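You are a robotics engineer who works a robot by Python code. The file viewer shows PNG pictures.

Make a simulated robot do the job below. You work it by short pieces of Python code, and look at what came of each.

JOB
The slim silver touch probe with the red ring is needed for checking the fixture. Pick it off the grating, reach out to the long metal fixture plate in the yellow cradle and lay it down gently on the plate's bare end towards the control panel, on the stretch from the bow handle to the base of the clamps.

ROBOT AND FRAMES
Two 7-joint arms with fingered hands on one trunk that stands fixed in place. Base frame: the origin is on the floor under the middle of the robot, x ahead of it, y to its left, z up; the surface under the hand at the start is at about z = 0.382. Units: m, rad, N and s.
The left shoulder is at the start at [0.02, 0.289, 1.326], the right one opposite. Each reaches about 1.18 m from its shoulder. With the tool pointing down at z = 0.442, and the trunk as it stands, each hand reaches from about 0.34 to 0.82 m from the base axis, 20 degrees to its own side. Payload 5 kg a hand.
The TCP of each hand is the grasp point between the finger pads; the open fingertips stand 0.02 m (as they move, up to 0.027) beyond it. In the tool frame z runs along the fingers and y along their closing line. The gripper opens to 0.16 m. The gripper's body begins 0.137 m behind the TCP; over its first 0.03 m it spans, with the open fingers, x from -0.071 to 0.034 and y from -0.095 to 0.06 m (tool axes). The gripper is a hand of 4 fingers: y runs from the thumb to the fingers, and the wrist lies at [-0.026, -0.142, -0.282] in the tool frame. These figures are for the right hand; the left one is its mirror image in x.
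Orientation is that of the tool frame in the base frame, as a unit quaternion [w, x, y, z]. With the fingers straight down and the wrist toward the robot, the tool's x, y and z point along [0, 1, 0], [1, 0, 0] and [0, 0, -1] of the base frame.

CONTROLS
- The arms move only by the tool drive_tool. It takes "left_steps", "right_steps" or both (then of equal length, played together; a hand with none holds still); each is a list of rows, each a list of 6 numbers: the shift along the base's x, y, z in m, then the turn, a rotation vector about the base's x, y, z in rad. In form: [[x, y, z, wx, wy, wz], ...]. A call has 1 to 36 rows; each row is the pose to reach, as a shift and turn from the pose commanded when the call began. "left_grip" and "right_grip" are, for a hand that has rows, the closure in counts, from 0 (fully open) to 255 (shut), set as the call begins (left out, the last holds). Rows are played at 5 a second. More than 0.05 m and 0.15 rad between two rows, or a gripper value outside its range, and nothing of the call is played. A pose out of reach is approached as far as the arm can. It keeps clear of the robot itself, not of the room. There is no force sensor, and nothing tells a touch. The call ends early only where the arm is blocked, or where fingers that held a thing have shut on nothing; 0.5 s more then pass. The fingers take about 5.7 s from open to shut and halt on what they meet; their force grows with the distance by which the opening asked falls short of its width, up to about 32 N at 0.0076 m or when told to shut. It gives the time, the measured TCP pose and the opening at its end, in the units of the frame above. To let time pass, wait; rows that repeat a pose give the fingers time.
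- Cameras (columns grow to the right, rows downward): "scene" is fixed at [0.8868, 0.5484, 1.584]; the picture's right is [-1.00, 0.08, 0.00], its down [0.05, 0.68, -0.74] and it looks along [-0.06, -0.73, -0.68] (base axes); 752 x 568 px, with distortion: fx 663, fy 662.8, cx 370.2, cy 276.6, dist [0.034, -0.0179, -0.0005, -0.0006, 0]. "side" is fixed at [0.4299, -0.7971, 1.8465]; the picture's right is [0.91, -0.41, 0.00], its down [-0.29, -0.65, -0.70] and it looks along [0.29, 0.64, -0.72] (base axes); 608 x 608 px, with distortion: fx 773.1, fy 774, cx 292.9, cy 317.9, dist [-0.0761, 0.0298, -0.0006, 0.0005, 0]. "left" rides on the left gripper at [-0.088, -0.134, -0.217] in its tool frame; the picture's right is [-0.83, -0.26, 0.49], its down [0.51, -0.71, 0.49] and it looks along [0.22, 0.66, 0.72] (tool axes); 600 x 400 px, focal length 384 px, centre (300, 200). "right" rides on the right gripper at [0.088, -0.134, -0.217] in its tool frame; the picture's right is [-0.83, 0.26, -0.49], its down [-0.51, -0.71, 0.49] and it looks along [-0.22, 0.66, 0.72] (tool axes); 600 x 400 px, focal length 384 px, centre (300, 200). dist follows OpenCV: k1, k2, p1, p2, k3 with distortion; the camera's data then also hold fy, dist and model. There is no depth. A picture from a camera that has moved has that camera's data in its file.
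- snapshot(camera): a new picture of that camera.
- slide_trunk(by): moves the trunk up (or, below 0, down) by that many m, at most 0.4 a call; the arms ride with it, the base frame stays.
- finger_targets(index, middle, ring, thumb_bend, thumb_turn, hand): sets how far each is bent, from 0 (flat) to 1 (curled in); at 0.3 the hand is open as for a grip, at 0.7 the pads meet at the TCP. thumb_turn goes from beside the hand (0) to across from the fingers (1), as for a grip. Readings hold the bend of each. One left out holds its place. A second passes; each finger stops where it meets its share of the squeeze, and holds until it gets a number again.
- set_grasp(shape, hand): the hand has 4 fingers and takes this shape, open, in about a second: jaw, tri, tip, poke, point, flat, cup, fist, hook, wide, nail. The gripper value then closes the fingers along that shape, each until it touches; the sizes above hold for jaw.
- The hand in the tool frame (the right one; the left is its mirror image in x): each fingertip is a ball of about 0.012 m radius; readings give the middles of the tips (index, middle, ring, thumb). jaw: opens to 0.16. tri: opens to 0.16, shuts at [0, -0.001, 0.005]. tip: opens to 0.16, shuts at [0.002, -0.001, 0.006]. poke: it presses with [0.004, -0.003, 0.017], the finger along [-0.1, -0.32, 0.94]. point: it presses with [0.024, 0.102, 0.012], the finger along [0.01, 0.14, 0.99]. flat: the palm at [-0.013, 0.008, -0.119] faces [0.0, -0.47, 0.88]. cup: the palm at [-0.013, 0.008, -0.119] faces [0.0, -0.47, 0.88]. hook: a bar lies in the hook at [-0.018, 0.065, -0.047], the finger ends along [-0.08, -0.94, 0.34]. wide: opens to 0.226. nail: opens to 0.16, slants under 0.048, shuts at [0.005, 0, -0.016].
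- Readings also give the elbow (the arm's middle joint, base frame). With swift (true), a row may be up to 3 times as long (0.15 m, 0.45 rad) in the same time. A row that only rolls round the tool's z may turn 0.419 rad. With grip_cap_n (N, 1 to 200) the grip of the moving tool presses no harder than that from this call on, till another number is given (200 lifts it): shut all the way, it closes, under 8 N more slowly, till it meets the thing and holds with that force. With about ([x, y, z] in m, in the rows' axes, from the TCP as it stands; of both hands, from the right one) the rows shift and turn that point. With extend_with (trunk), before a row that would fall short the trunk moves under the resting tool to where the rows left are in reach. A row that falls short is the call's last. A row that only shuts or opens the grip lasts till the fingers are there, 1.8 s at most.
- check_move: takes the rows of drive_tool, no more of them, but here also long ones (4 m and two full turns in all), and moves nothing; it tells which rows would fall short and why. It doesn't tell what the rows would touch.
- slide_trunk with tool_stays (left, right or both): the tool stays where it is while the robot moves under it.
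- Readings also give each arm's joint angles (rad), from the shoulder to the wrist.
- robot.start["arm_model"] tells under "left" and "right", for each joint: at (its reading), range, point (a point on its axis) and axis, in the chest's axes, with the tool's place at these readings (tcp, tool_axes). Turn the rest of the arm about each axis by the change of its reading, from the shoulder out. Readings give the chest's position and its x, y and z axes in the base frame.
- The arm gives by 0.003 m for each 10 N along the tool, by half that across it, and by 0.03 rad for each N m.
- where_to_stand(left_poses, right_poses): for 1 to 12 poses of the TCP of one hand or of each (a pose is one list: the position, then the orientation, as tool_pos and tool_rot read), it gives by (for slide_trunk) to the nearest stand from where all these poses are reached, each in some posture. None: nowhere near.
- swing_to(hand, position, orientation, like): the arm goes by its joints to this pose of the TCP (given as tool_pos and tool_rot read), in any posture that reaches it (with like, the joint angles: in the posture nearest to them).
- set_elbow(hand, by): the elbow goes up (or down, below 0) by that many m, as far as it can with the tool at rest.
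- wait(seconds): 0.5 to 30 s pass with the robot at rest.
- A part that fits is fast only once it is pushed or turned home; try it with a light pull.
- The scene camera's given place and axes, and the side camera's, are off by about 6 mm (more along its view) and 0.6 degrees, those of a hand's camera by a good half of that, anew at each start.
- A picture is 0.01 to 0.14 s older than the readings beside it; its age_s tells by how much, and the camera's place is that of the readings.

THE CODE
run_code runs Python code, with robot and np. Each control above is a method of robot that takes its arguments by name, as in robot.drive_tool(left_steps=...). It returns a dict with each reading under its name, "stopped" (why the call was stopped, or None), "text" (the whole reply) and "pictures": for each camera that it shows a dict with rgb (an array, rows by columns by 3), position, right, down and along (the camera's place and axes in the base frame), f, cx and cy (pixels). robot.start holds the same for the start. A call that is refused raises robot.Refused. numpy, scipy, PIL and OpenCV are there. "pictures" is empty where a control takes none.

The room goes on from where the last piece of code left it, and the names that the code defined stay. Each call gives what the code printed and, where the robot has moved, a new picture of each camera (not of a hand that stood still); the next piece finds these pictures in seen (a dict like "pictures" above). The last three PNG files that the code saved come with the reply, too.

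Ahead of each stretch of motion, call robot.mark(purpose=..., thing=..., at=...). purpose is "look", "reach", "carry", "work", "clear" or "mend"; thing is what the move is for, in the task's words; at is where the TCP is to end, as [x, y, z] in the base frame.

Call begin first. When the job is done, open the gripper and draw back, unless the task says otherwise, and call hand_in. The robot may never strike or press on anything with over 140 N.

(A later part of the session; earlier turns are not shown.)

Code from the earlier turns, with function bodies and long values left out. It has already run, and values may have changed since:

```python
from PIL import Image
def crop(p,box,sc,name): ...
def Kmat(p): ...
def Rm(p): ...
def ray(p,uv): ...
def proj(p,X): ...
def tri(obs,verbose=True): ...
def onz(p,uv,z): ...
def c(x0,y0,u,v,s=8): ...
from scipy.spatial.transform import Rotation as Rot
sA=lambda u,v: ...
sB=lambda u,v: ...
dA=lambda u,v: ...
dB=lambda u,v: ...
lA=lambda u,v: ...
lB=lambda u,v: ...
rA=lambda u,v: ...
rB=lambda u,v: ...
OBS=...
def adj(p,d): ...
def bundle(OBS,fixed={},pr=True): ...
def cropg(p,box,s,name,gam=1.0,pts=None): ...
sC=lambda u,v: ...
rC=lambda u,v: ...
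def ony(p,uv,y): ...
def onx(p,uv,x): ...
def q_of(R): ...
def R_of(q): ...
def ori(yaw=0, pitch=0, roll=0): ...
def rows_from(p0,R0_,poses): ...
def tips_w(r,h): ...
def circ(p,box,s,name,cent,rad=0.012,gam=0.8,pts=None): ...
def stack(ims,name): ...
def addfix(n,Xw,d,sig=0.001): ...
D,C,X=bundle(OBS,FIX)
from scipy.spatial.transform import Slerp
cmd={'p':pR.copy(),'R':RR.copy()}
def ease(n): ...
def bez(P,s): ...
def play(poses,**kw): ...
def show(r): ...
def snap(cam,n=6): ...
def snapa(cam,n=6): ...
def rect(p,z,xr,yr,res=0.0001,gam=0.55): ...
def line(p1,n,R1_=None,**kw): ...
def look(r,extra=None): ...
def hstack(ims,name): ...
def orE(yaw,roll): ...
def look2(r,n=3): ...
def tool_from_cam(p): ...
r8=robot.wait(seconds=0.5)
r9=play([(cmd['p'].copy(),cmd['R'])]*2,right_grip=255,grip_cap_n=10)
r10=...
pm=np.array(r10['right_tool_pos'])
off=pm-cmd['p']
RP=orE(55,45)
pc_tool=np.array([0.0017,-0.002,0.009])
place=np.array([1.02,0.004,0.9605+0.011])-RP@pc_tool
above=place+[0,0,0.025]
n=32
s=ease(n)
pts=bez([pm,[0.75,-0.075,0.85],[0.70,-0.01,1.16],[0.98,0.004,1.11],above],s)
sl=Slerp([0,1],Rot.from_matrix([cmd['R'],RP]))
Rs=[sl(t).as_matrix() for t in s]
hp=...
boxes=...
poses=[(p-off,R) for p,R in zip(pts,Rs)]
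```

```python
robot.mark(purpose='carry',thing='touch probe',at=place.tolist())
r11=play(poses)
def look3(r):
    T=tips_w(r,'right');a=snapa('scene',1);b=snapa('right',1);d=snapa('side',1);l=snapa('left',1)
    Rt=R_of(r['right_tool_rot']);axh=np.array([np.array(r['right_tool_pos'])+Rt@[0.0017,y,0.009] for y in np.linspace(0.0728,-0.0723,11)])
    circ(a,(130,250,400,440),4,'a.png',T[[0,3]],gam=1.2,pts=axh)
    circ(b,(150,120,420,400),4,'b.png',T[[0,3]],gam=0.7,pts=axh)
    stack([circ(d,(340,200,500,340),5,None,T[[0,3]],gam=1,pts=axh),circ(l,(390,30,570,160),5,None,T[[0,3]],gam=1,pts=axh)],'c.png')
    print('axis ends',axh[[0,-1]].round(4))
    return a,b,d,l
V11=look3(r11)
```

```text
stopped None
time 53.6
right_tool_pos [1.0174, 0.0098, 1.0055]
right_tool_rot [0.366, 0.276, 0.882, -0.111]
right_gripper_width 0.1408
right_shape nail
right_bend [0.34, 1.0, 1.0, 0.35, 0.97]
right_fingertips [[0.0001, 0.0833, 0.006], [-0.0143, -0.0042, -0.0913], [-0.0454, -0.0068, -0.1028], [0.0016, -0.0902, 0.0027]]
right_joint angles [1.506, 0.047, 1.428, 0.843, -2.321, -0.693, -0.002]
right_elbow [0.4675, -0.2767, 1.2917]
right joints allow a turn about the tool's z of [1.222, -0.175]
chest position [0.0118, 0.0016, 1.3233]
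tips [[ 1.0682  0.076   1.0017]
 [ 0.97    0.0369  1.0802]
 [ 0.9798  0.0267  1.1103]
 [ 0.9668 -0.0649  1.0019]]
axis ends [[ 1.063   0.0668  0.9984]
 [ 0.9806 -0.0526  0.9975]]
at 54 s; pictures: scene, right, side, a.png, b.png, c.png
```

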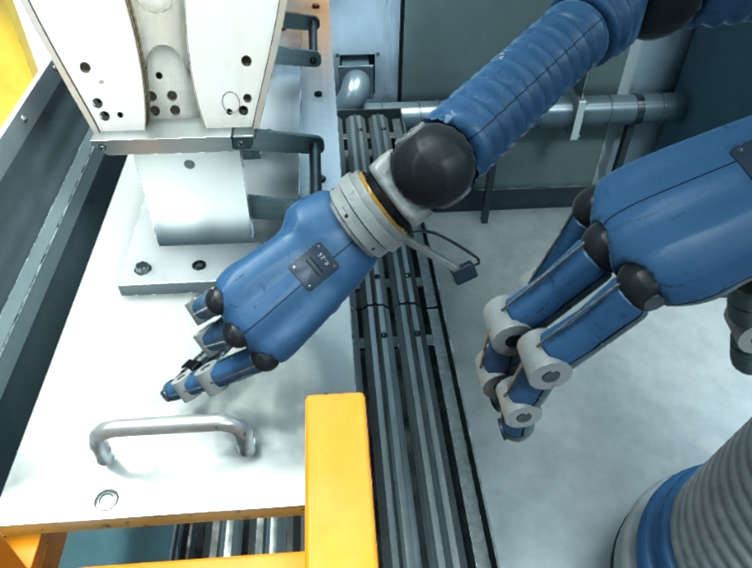

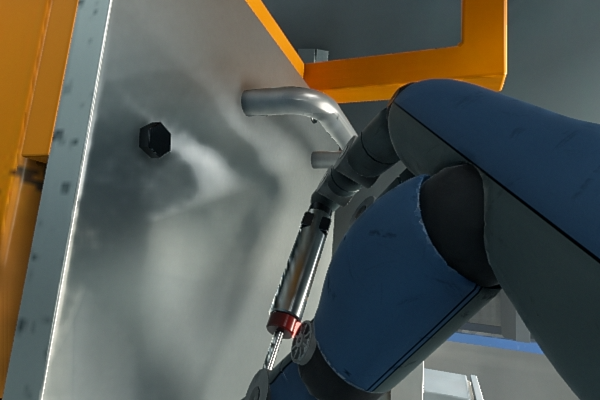

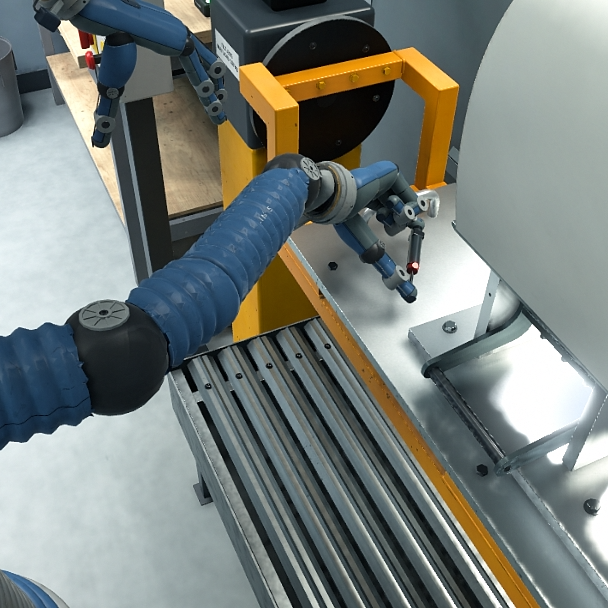

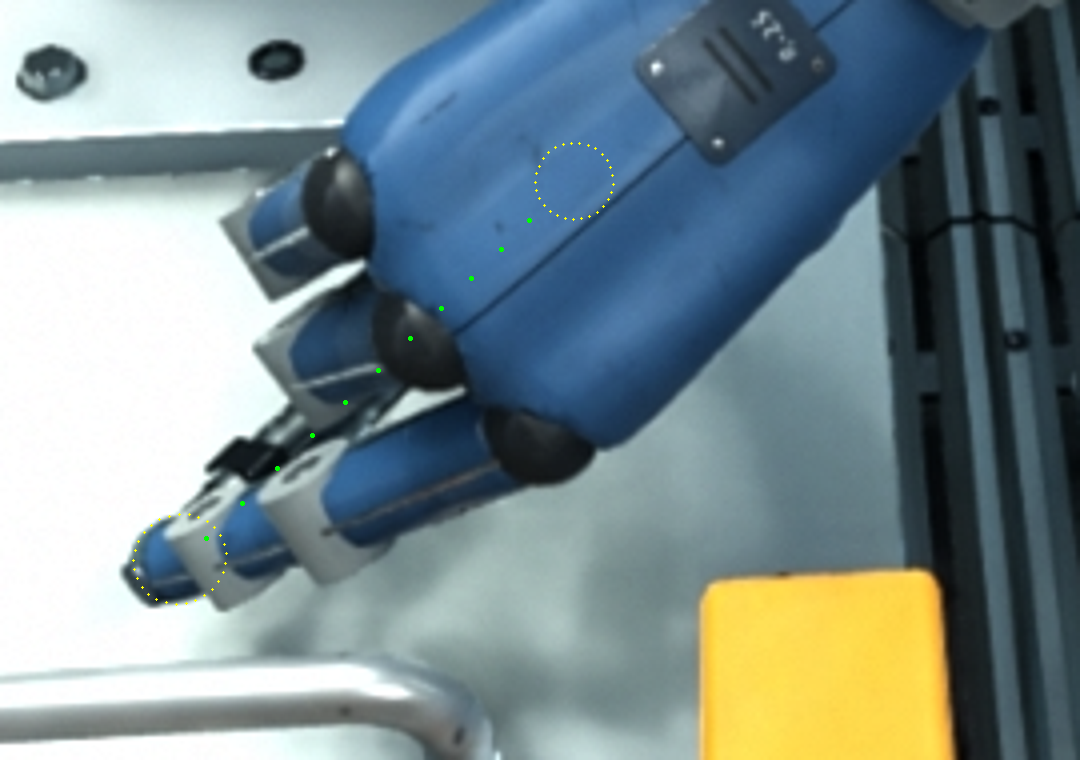

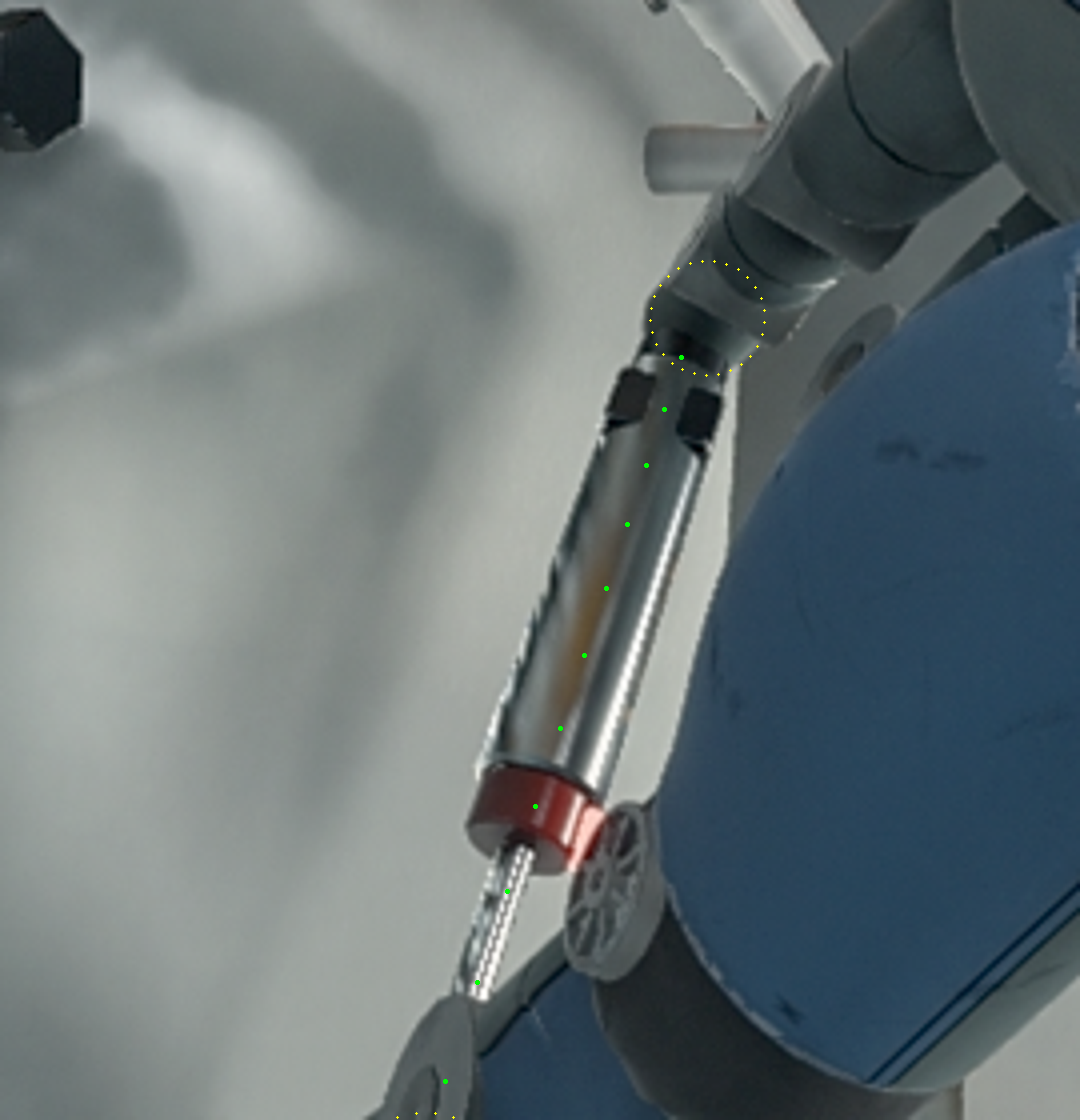

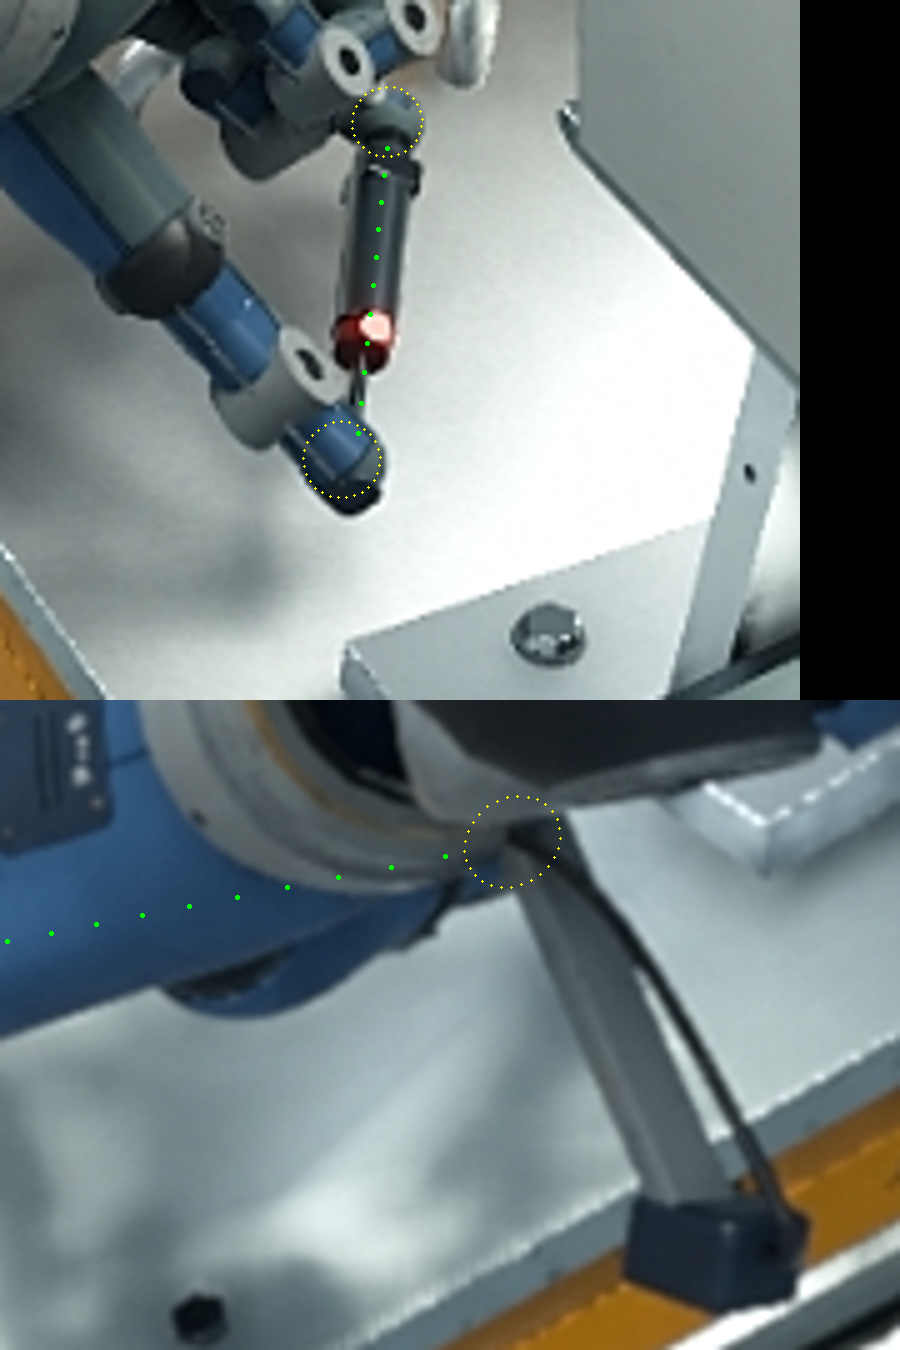

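```python
b=V11[1]
tri([(b,c(150,120,651,160,4)),(C['sc'],OBS['foot2']['sc']),(C['sd'],OBS['foot2']['sd'])])
tri([(b,(245.5,102.5)),(C['sc'],OBS['foot1']['sc']),(C['sd'],OBS['foot1']['sd']),(C['L0'],OBS['foot1']['L0'])])
print(onx(b,c(150,120,651,160,4),1.14),onx(b,(245.5,102.5),0.9913))
print(onx(b,(107,0),0.8725),onx(b,(42,398),0.8725))
cropg(b,(20,0,360,220),4,'a.png',0.8,pts=np.array([X['foot1'],X['foot2'],X['hex1']]+[[0.8725,y,0.9605] for y in np.linspace(0,0.15,8)]))
```

```text
[1.1398 0.1319 0.9604] [array([-0. , -0.3]), array([ 0.1, -0.1]), array([0.2, 0.1])]
[0.9918 0.132  0.9608] [array([ 1.3, -0.2]), array([-1. , -0.6]), array([-0.2,  0.4]), array([0.2, 0.8])]
[1.14       0.13168905 0.96036412] [0.9913     0.13164411 0.96003034]
[0.8725     0.12710665 0.95710909] [ 0.8725     -0.03410936  0.96013814]
at 54 s; pictures: a.png
```

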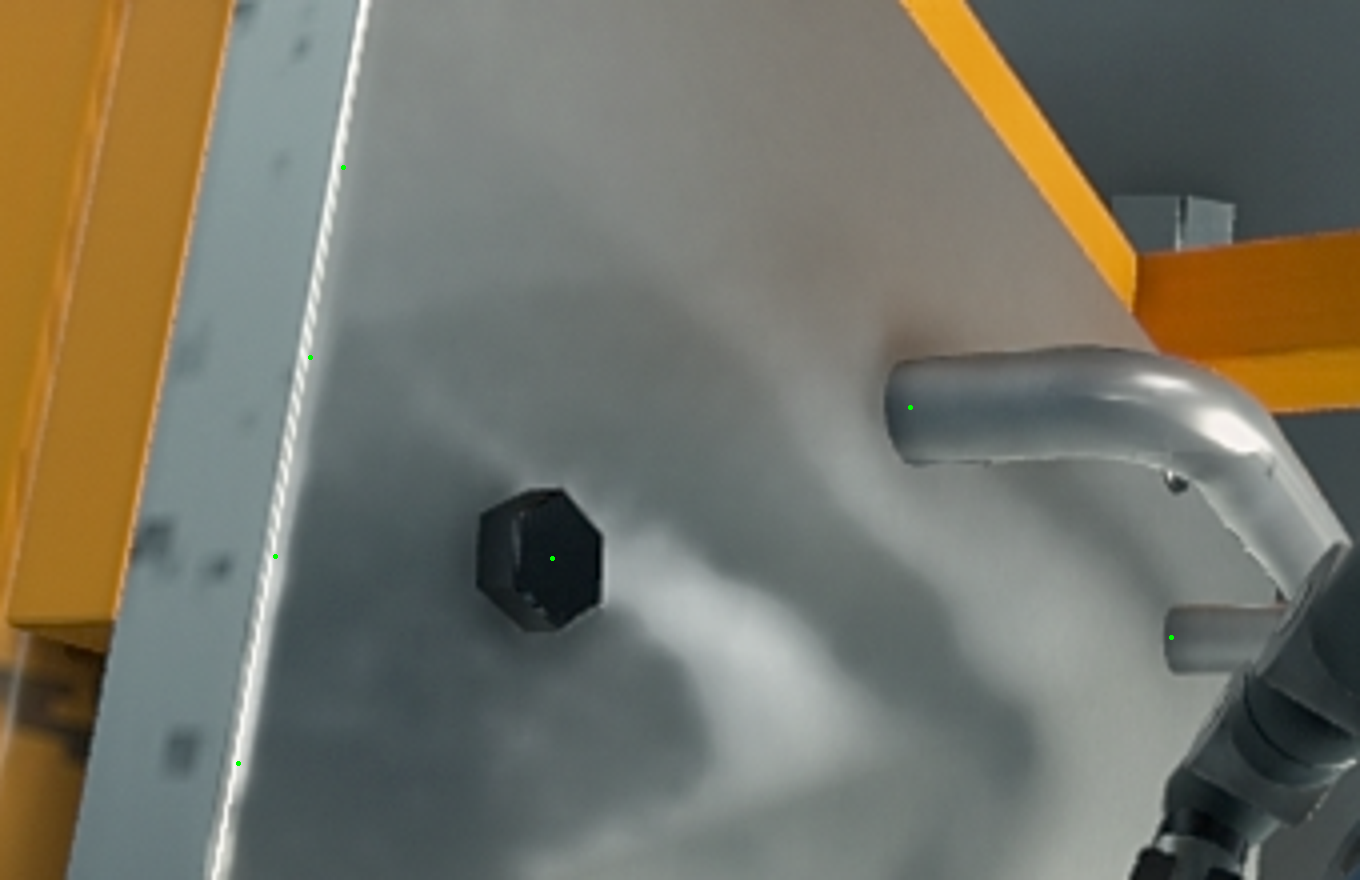

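```python
robot.mark(purpose='carry',thing='touch probe',at=[1.017,0.009,0.978])
p0=cmd['p'].copy()
r12=play([(p0-[0,0,dz],cmd['R']) for dz in [0.002,0.007,0.013,0.018,0.0215,0.024,0.0258,0.027,0.0279]])
V12=look3(r12)
```

```text
stopped None
time 55.6
right_tool_pos [1.0167, 0.01, 0.9805]
right_tool_rot [0.365, 0.277, 0.882, -0.11]
right_gripper_width 0.1408
right_shape nail
right_bend [0.34, 1.0, 1.0, 0.35, 0.97]
right_fingertips [[0.0004, 0.0834, 0.0061], [-0.0143, -0.0042, -0.0913], [-0.0454, -0.0068, -0.1028], [0.0016, -0.0902, 0.0027]]
right_joint angles [1.466, 0.04, 1.435, 0.824, -2.368, -0.667, 0.016]
right_elbow [0.4649, -0.2718, 1.2748]
right joints allow a turn about the tool's z of [1.222, -0.175]
chest position [0.0113, 0.0016, 1.3262]
tips [[ 1.0675  0.0763  0.9766]
 [ 0.9694  0.0369  1.0553]
 [ 0.9792  0.0266  1.0854]
 [ 0.966  -0.0646  0.9767]]
axis ends [[ 1.0624  0.067   0.9735]
 [ 0.9798 -0.0523  0.9723]]
at 56 s; pictures: scene, right, side, a.png, b.png, c.png
```

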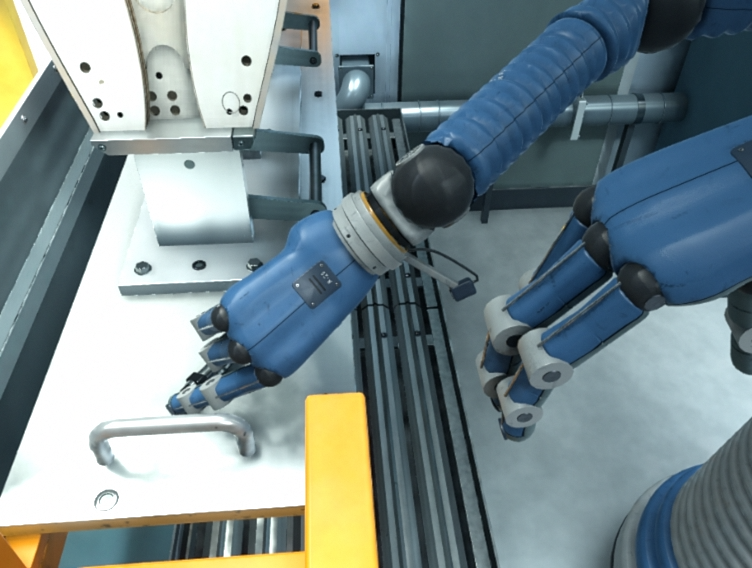

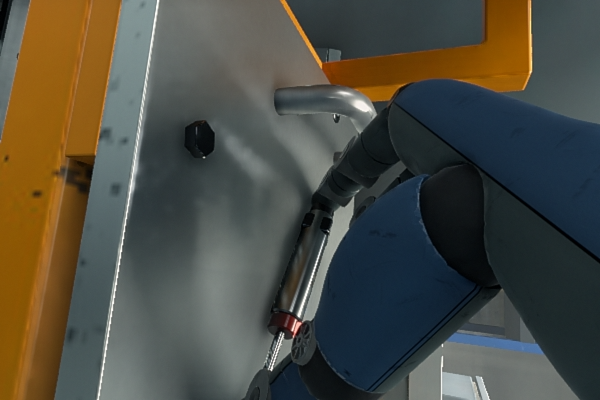

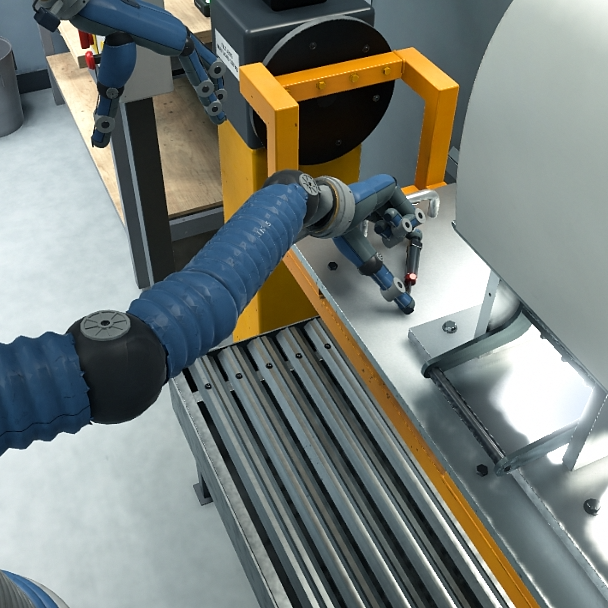

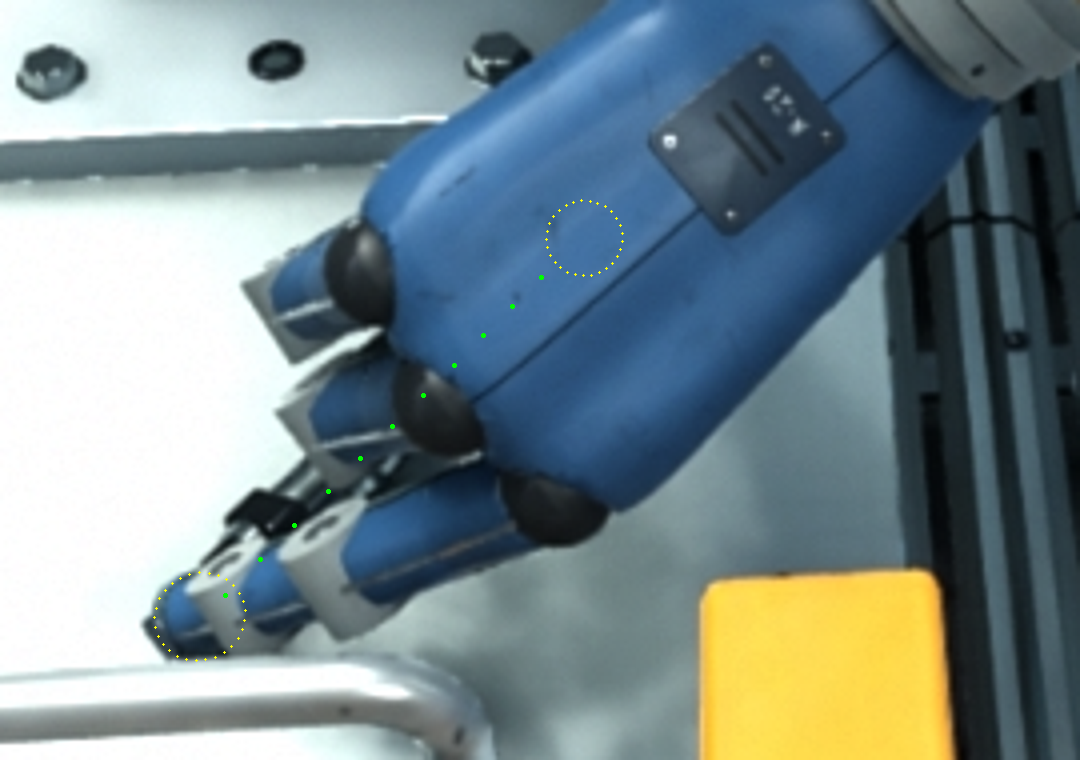

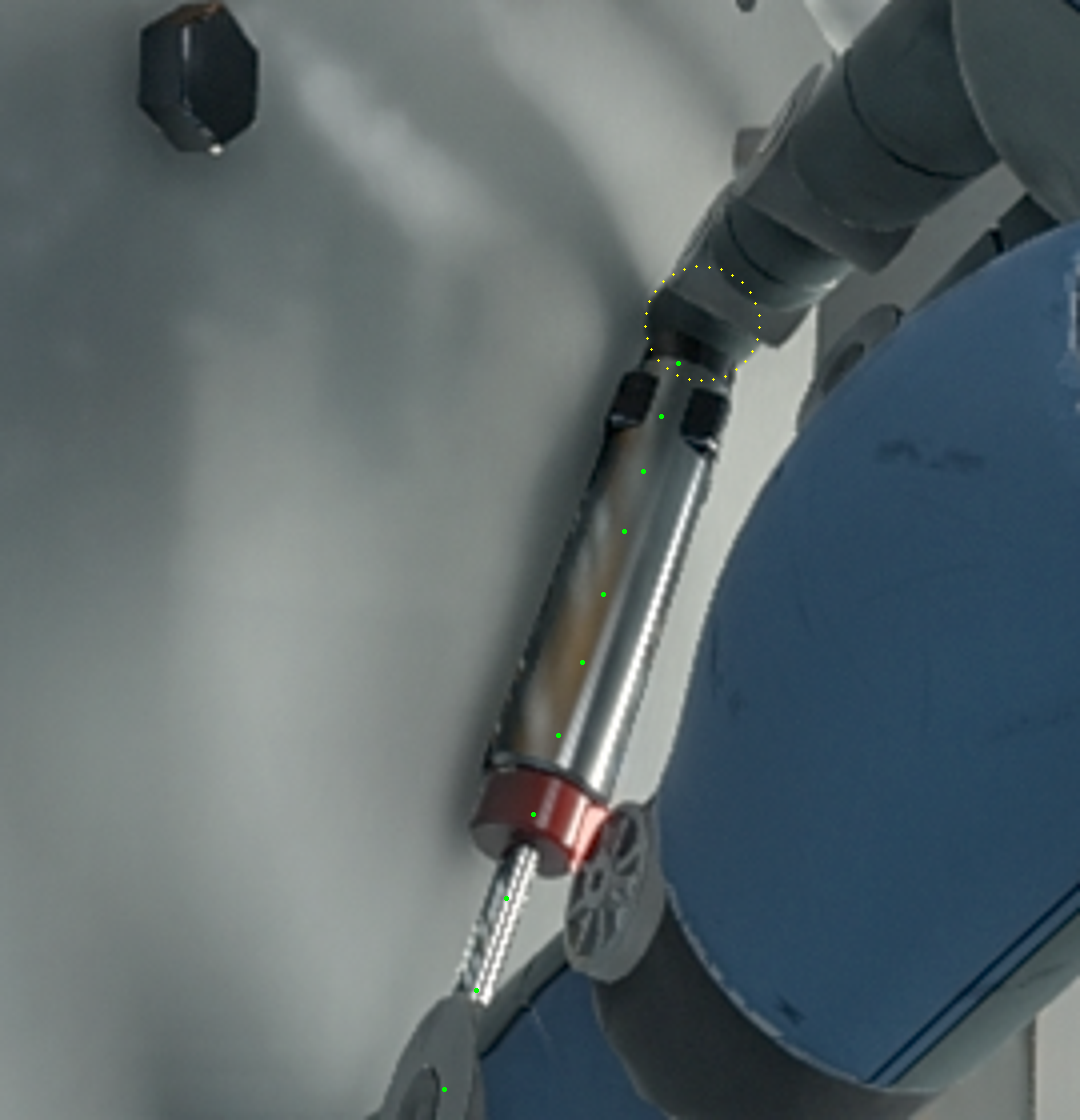

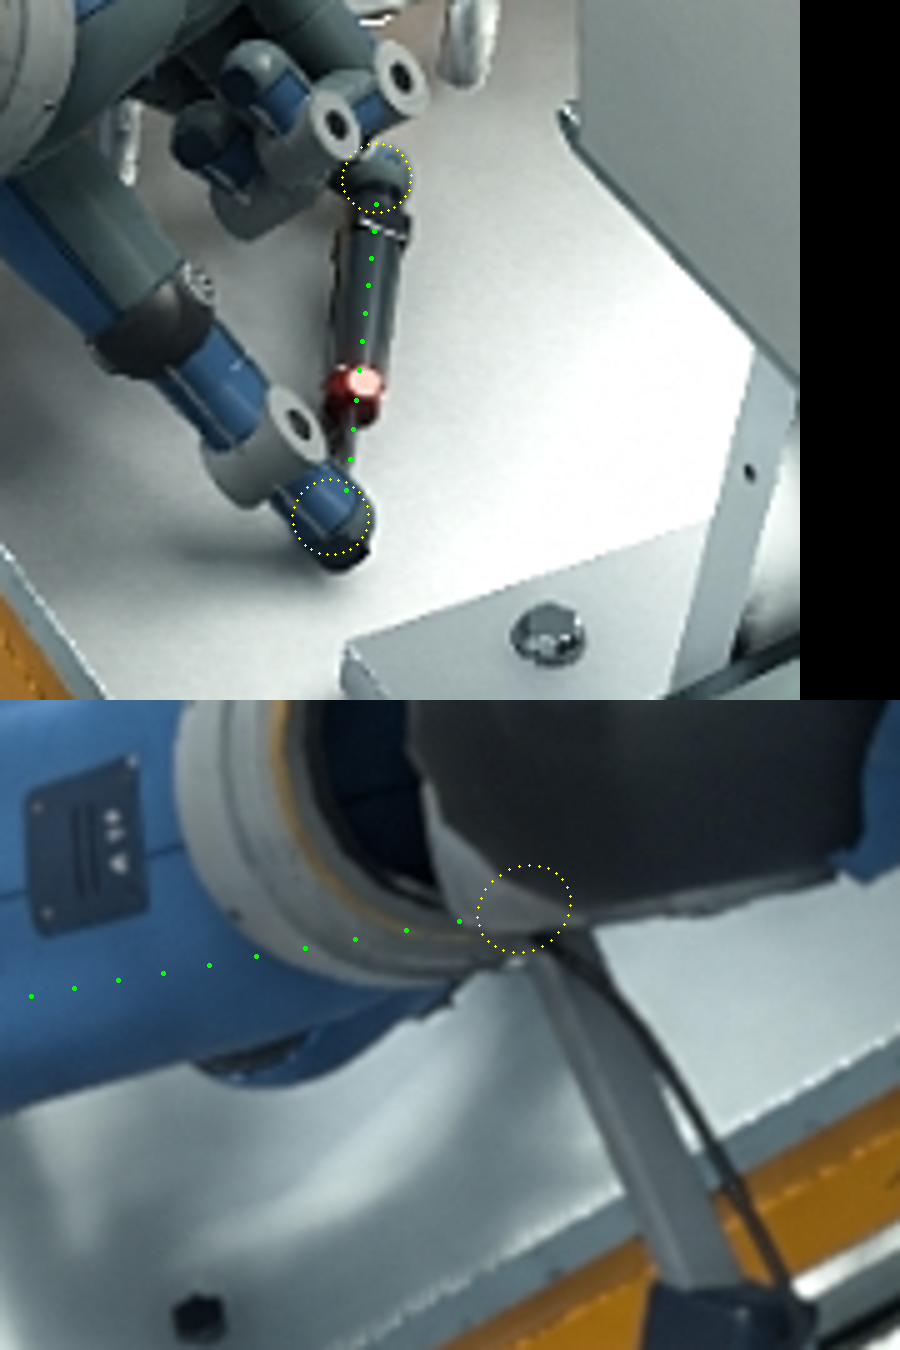

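```python
back=np.array([0.76,-0.17,1.13])
robot.mark(purpose='clear',thing='touch probe',at=back.tolist())
p0=cmd['p'].copy()
p1=p0+[0,0,0.002]
n=16;s=ease(n)
pts=bez([p1,p1+[-0.005,0.003,0.10],p1+[-0.12,0.0,0.15],back],s)
sl=Slerp([0,1],Rot.from_matrix([cmd['R'],orE(45,35)]))
ret=[(p,sl(t*t).as_matrix()) for p,t in zip(pts,s)]
print(robot.check_move(right_steps=rows_from(cmd['p'],cmd['R'],ret))['text'])
for k,(lo,hi) in boxes.items():
    d=np.array([np.linalg.norm(np.maximum(0,np.maximum(np.array(lo)-(p+hp@R.T),(p+hp@R.T)-hi)),axis=1).min() for p,R in ret]);print(k,d.min().round(3),d.argmin())
r13=play([(p0+[0,0,dz],cmd['R']) for dz in [0.0005,0.0015,0.002]],right_grip=0)
T=tips_w(r13,'right');gap=np.linalg.norm(T[0]-T[3]);print('tip distance',gap)
if gap>0.180:
    r14=play(ret)
else:
    look3(r13)
```

```text
every row is in reach
right fingertips at the last pose, as now bent (base frame): [[0.819, -0.115, 1.128], [0.726, -0.146, 1.217], [0.737, -0.161, 1.243], [0.694, -0.235, 1.129]]
plate 0.012 0
base 0.055 3
door 0.067 9
bow 0.036 1
post 0.128 3
stopped None
time 57.7
right_tool_pos [1.0171, 0.0085, 0.9803]
right_tool_rot [0.365, 0.276, 0.882, -0.113]
right_gripper_width 0.1515
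right_shape nail
right_bend [0.3, 0.93, 0.95, 0.33, 0.97]
right_fingertips [[-0.0001, 0.0902, 0.0052], [-0.0154, -0.0052, -0.0737], [-0.0446, -0.0107, -0.0864], [0.0001, -0.0927, 0.0026]]
right_joint angles [1.468, 0.037, 1.431, 0.817, -2.36, -0.67, 0.01]
right_elbow [0.4652, -0.271, 1.2772]
right joints allow a turn about the tool's z of [1.222, -0.175]
chest position [0.0113, 0.0019, 1.3258]
tips [[ 1.0715  0.0805  0.9769]
 [ 0.9802  0.0275  1.0433]
 [ 0.9867  0.0163  1.0729]
 [ 0.9658 -0.0687  0.9782]]
tip distance 0.18291858844852266
stopped None
time 62.8
right_tool_pos [0.7565, -0.1692, 1.1324]
right_tool_rot [0.28, 0.364, 0.881, -0.113]
right_gripper_width 0.1484
right_shape nail
right_bend [0.3, 0.93, 0.95, 0.32, 0.97]
right_fingertips [[0.0001, 0.0914, 0.0036], [-0.0154, -0.0052, -0.0737], [-0.0446, -0.0107, -0.0864], [-0.0003, -0.094, 0.0026]]
right_joint angles [1.703, 0.703, 1.543, 1.944, -2.262, -1.232, 0.382]
right_elbow [0.3781, -0.5534, 1.3726]
right joints allow a turn about the tool's z of [1.222, -3.316]
chest position [0.0093, -0.0014, 1.3248]
tips [[ 0.8223 -0.1058  1.1298]
 [ 0.7314 -0.1521  1.2015]
 [ 0.7392 -0.1678  1.2287]
 [ 0.6915 -0.2371  1.13  ]]
at 63 s; pictures: scene, right, side
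```

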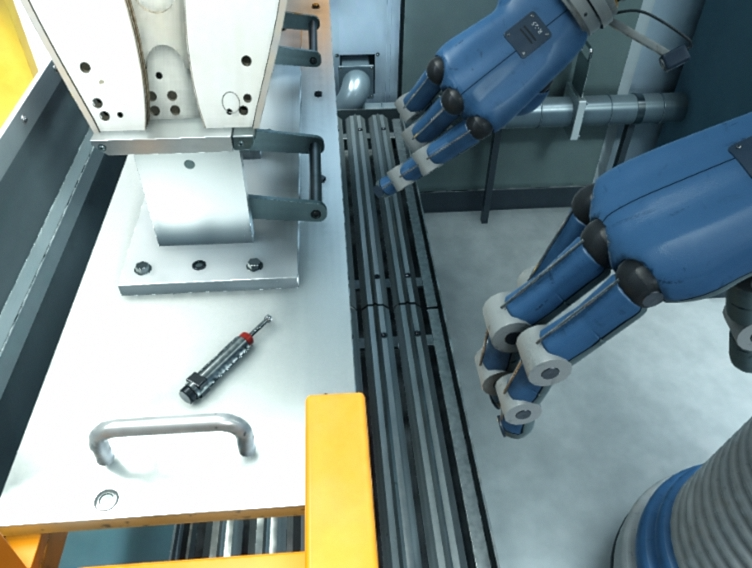

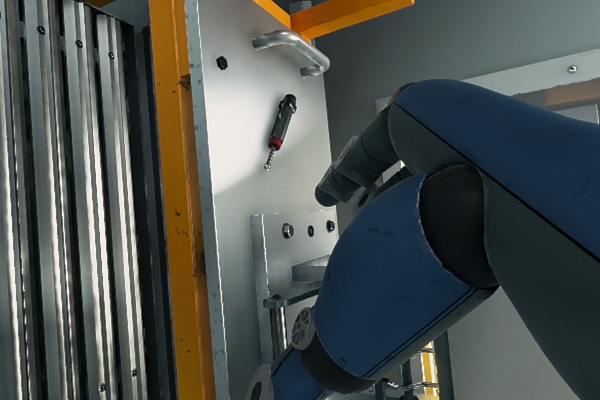

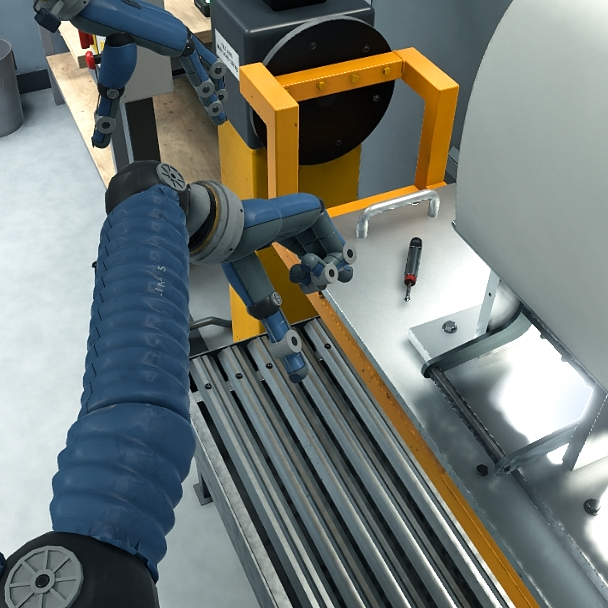

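```python
prev=seen['scene']['rgb'].astype(float)
a=snapa('scene',1);d=snapa('side',1)
tri([(a,(268.5,318.5)),(d,(407,299))]);print(onz(a,(185,398),0.9715))
hstack([Image.fromarray(prev.astype(np.uint8)).crop((160,295,295,420)).resize((540,500),Image.BICUBIC),circ(a,(160,295,295,420),4,None,[],gam=1)],'a.png')
for im in (prev,a['rgb']):
    m=im[305:410,170:285].mean(2)<110;print(np.argwhere(m).mean(0).round(2))
```

```text
[ 0.9755 -0.0535  0.9718] [array([-0.2, -0.1]), array([-0.1,  0.1])]
[1.06401052 0.0649518  0.9715    ]
[62.41 48.82]
[62.41 48.83]
at 66 s; pictures: a.png
```

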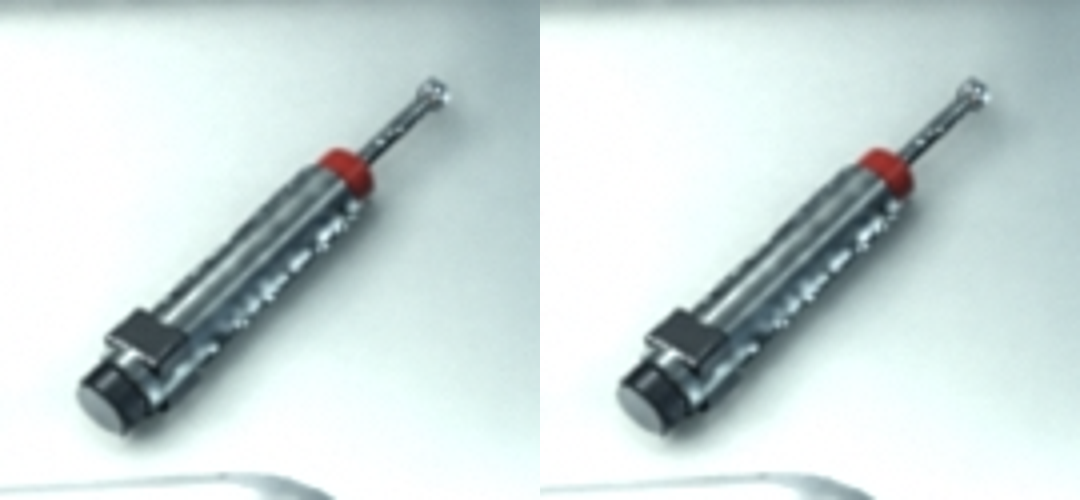

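Request:
hand_in()

```text
Handed in.
```

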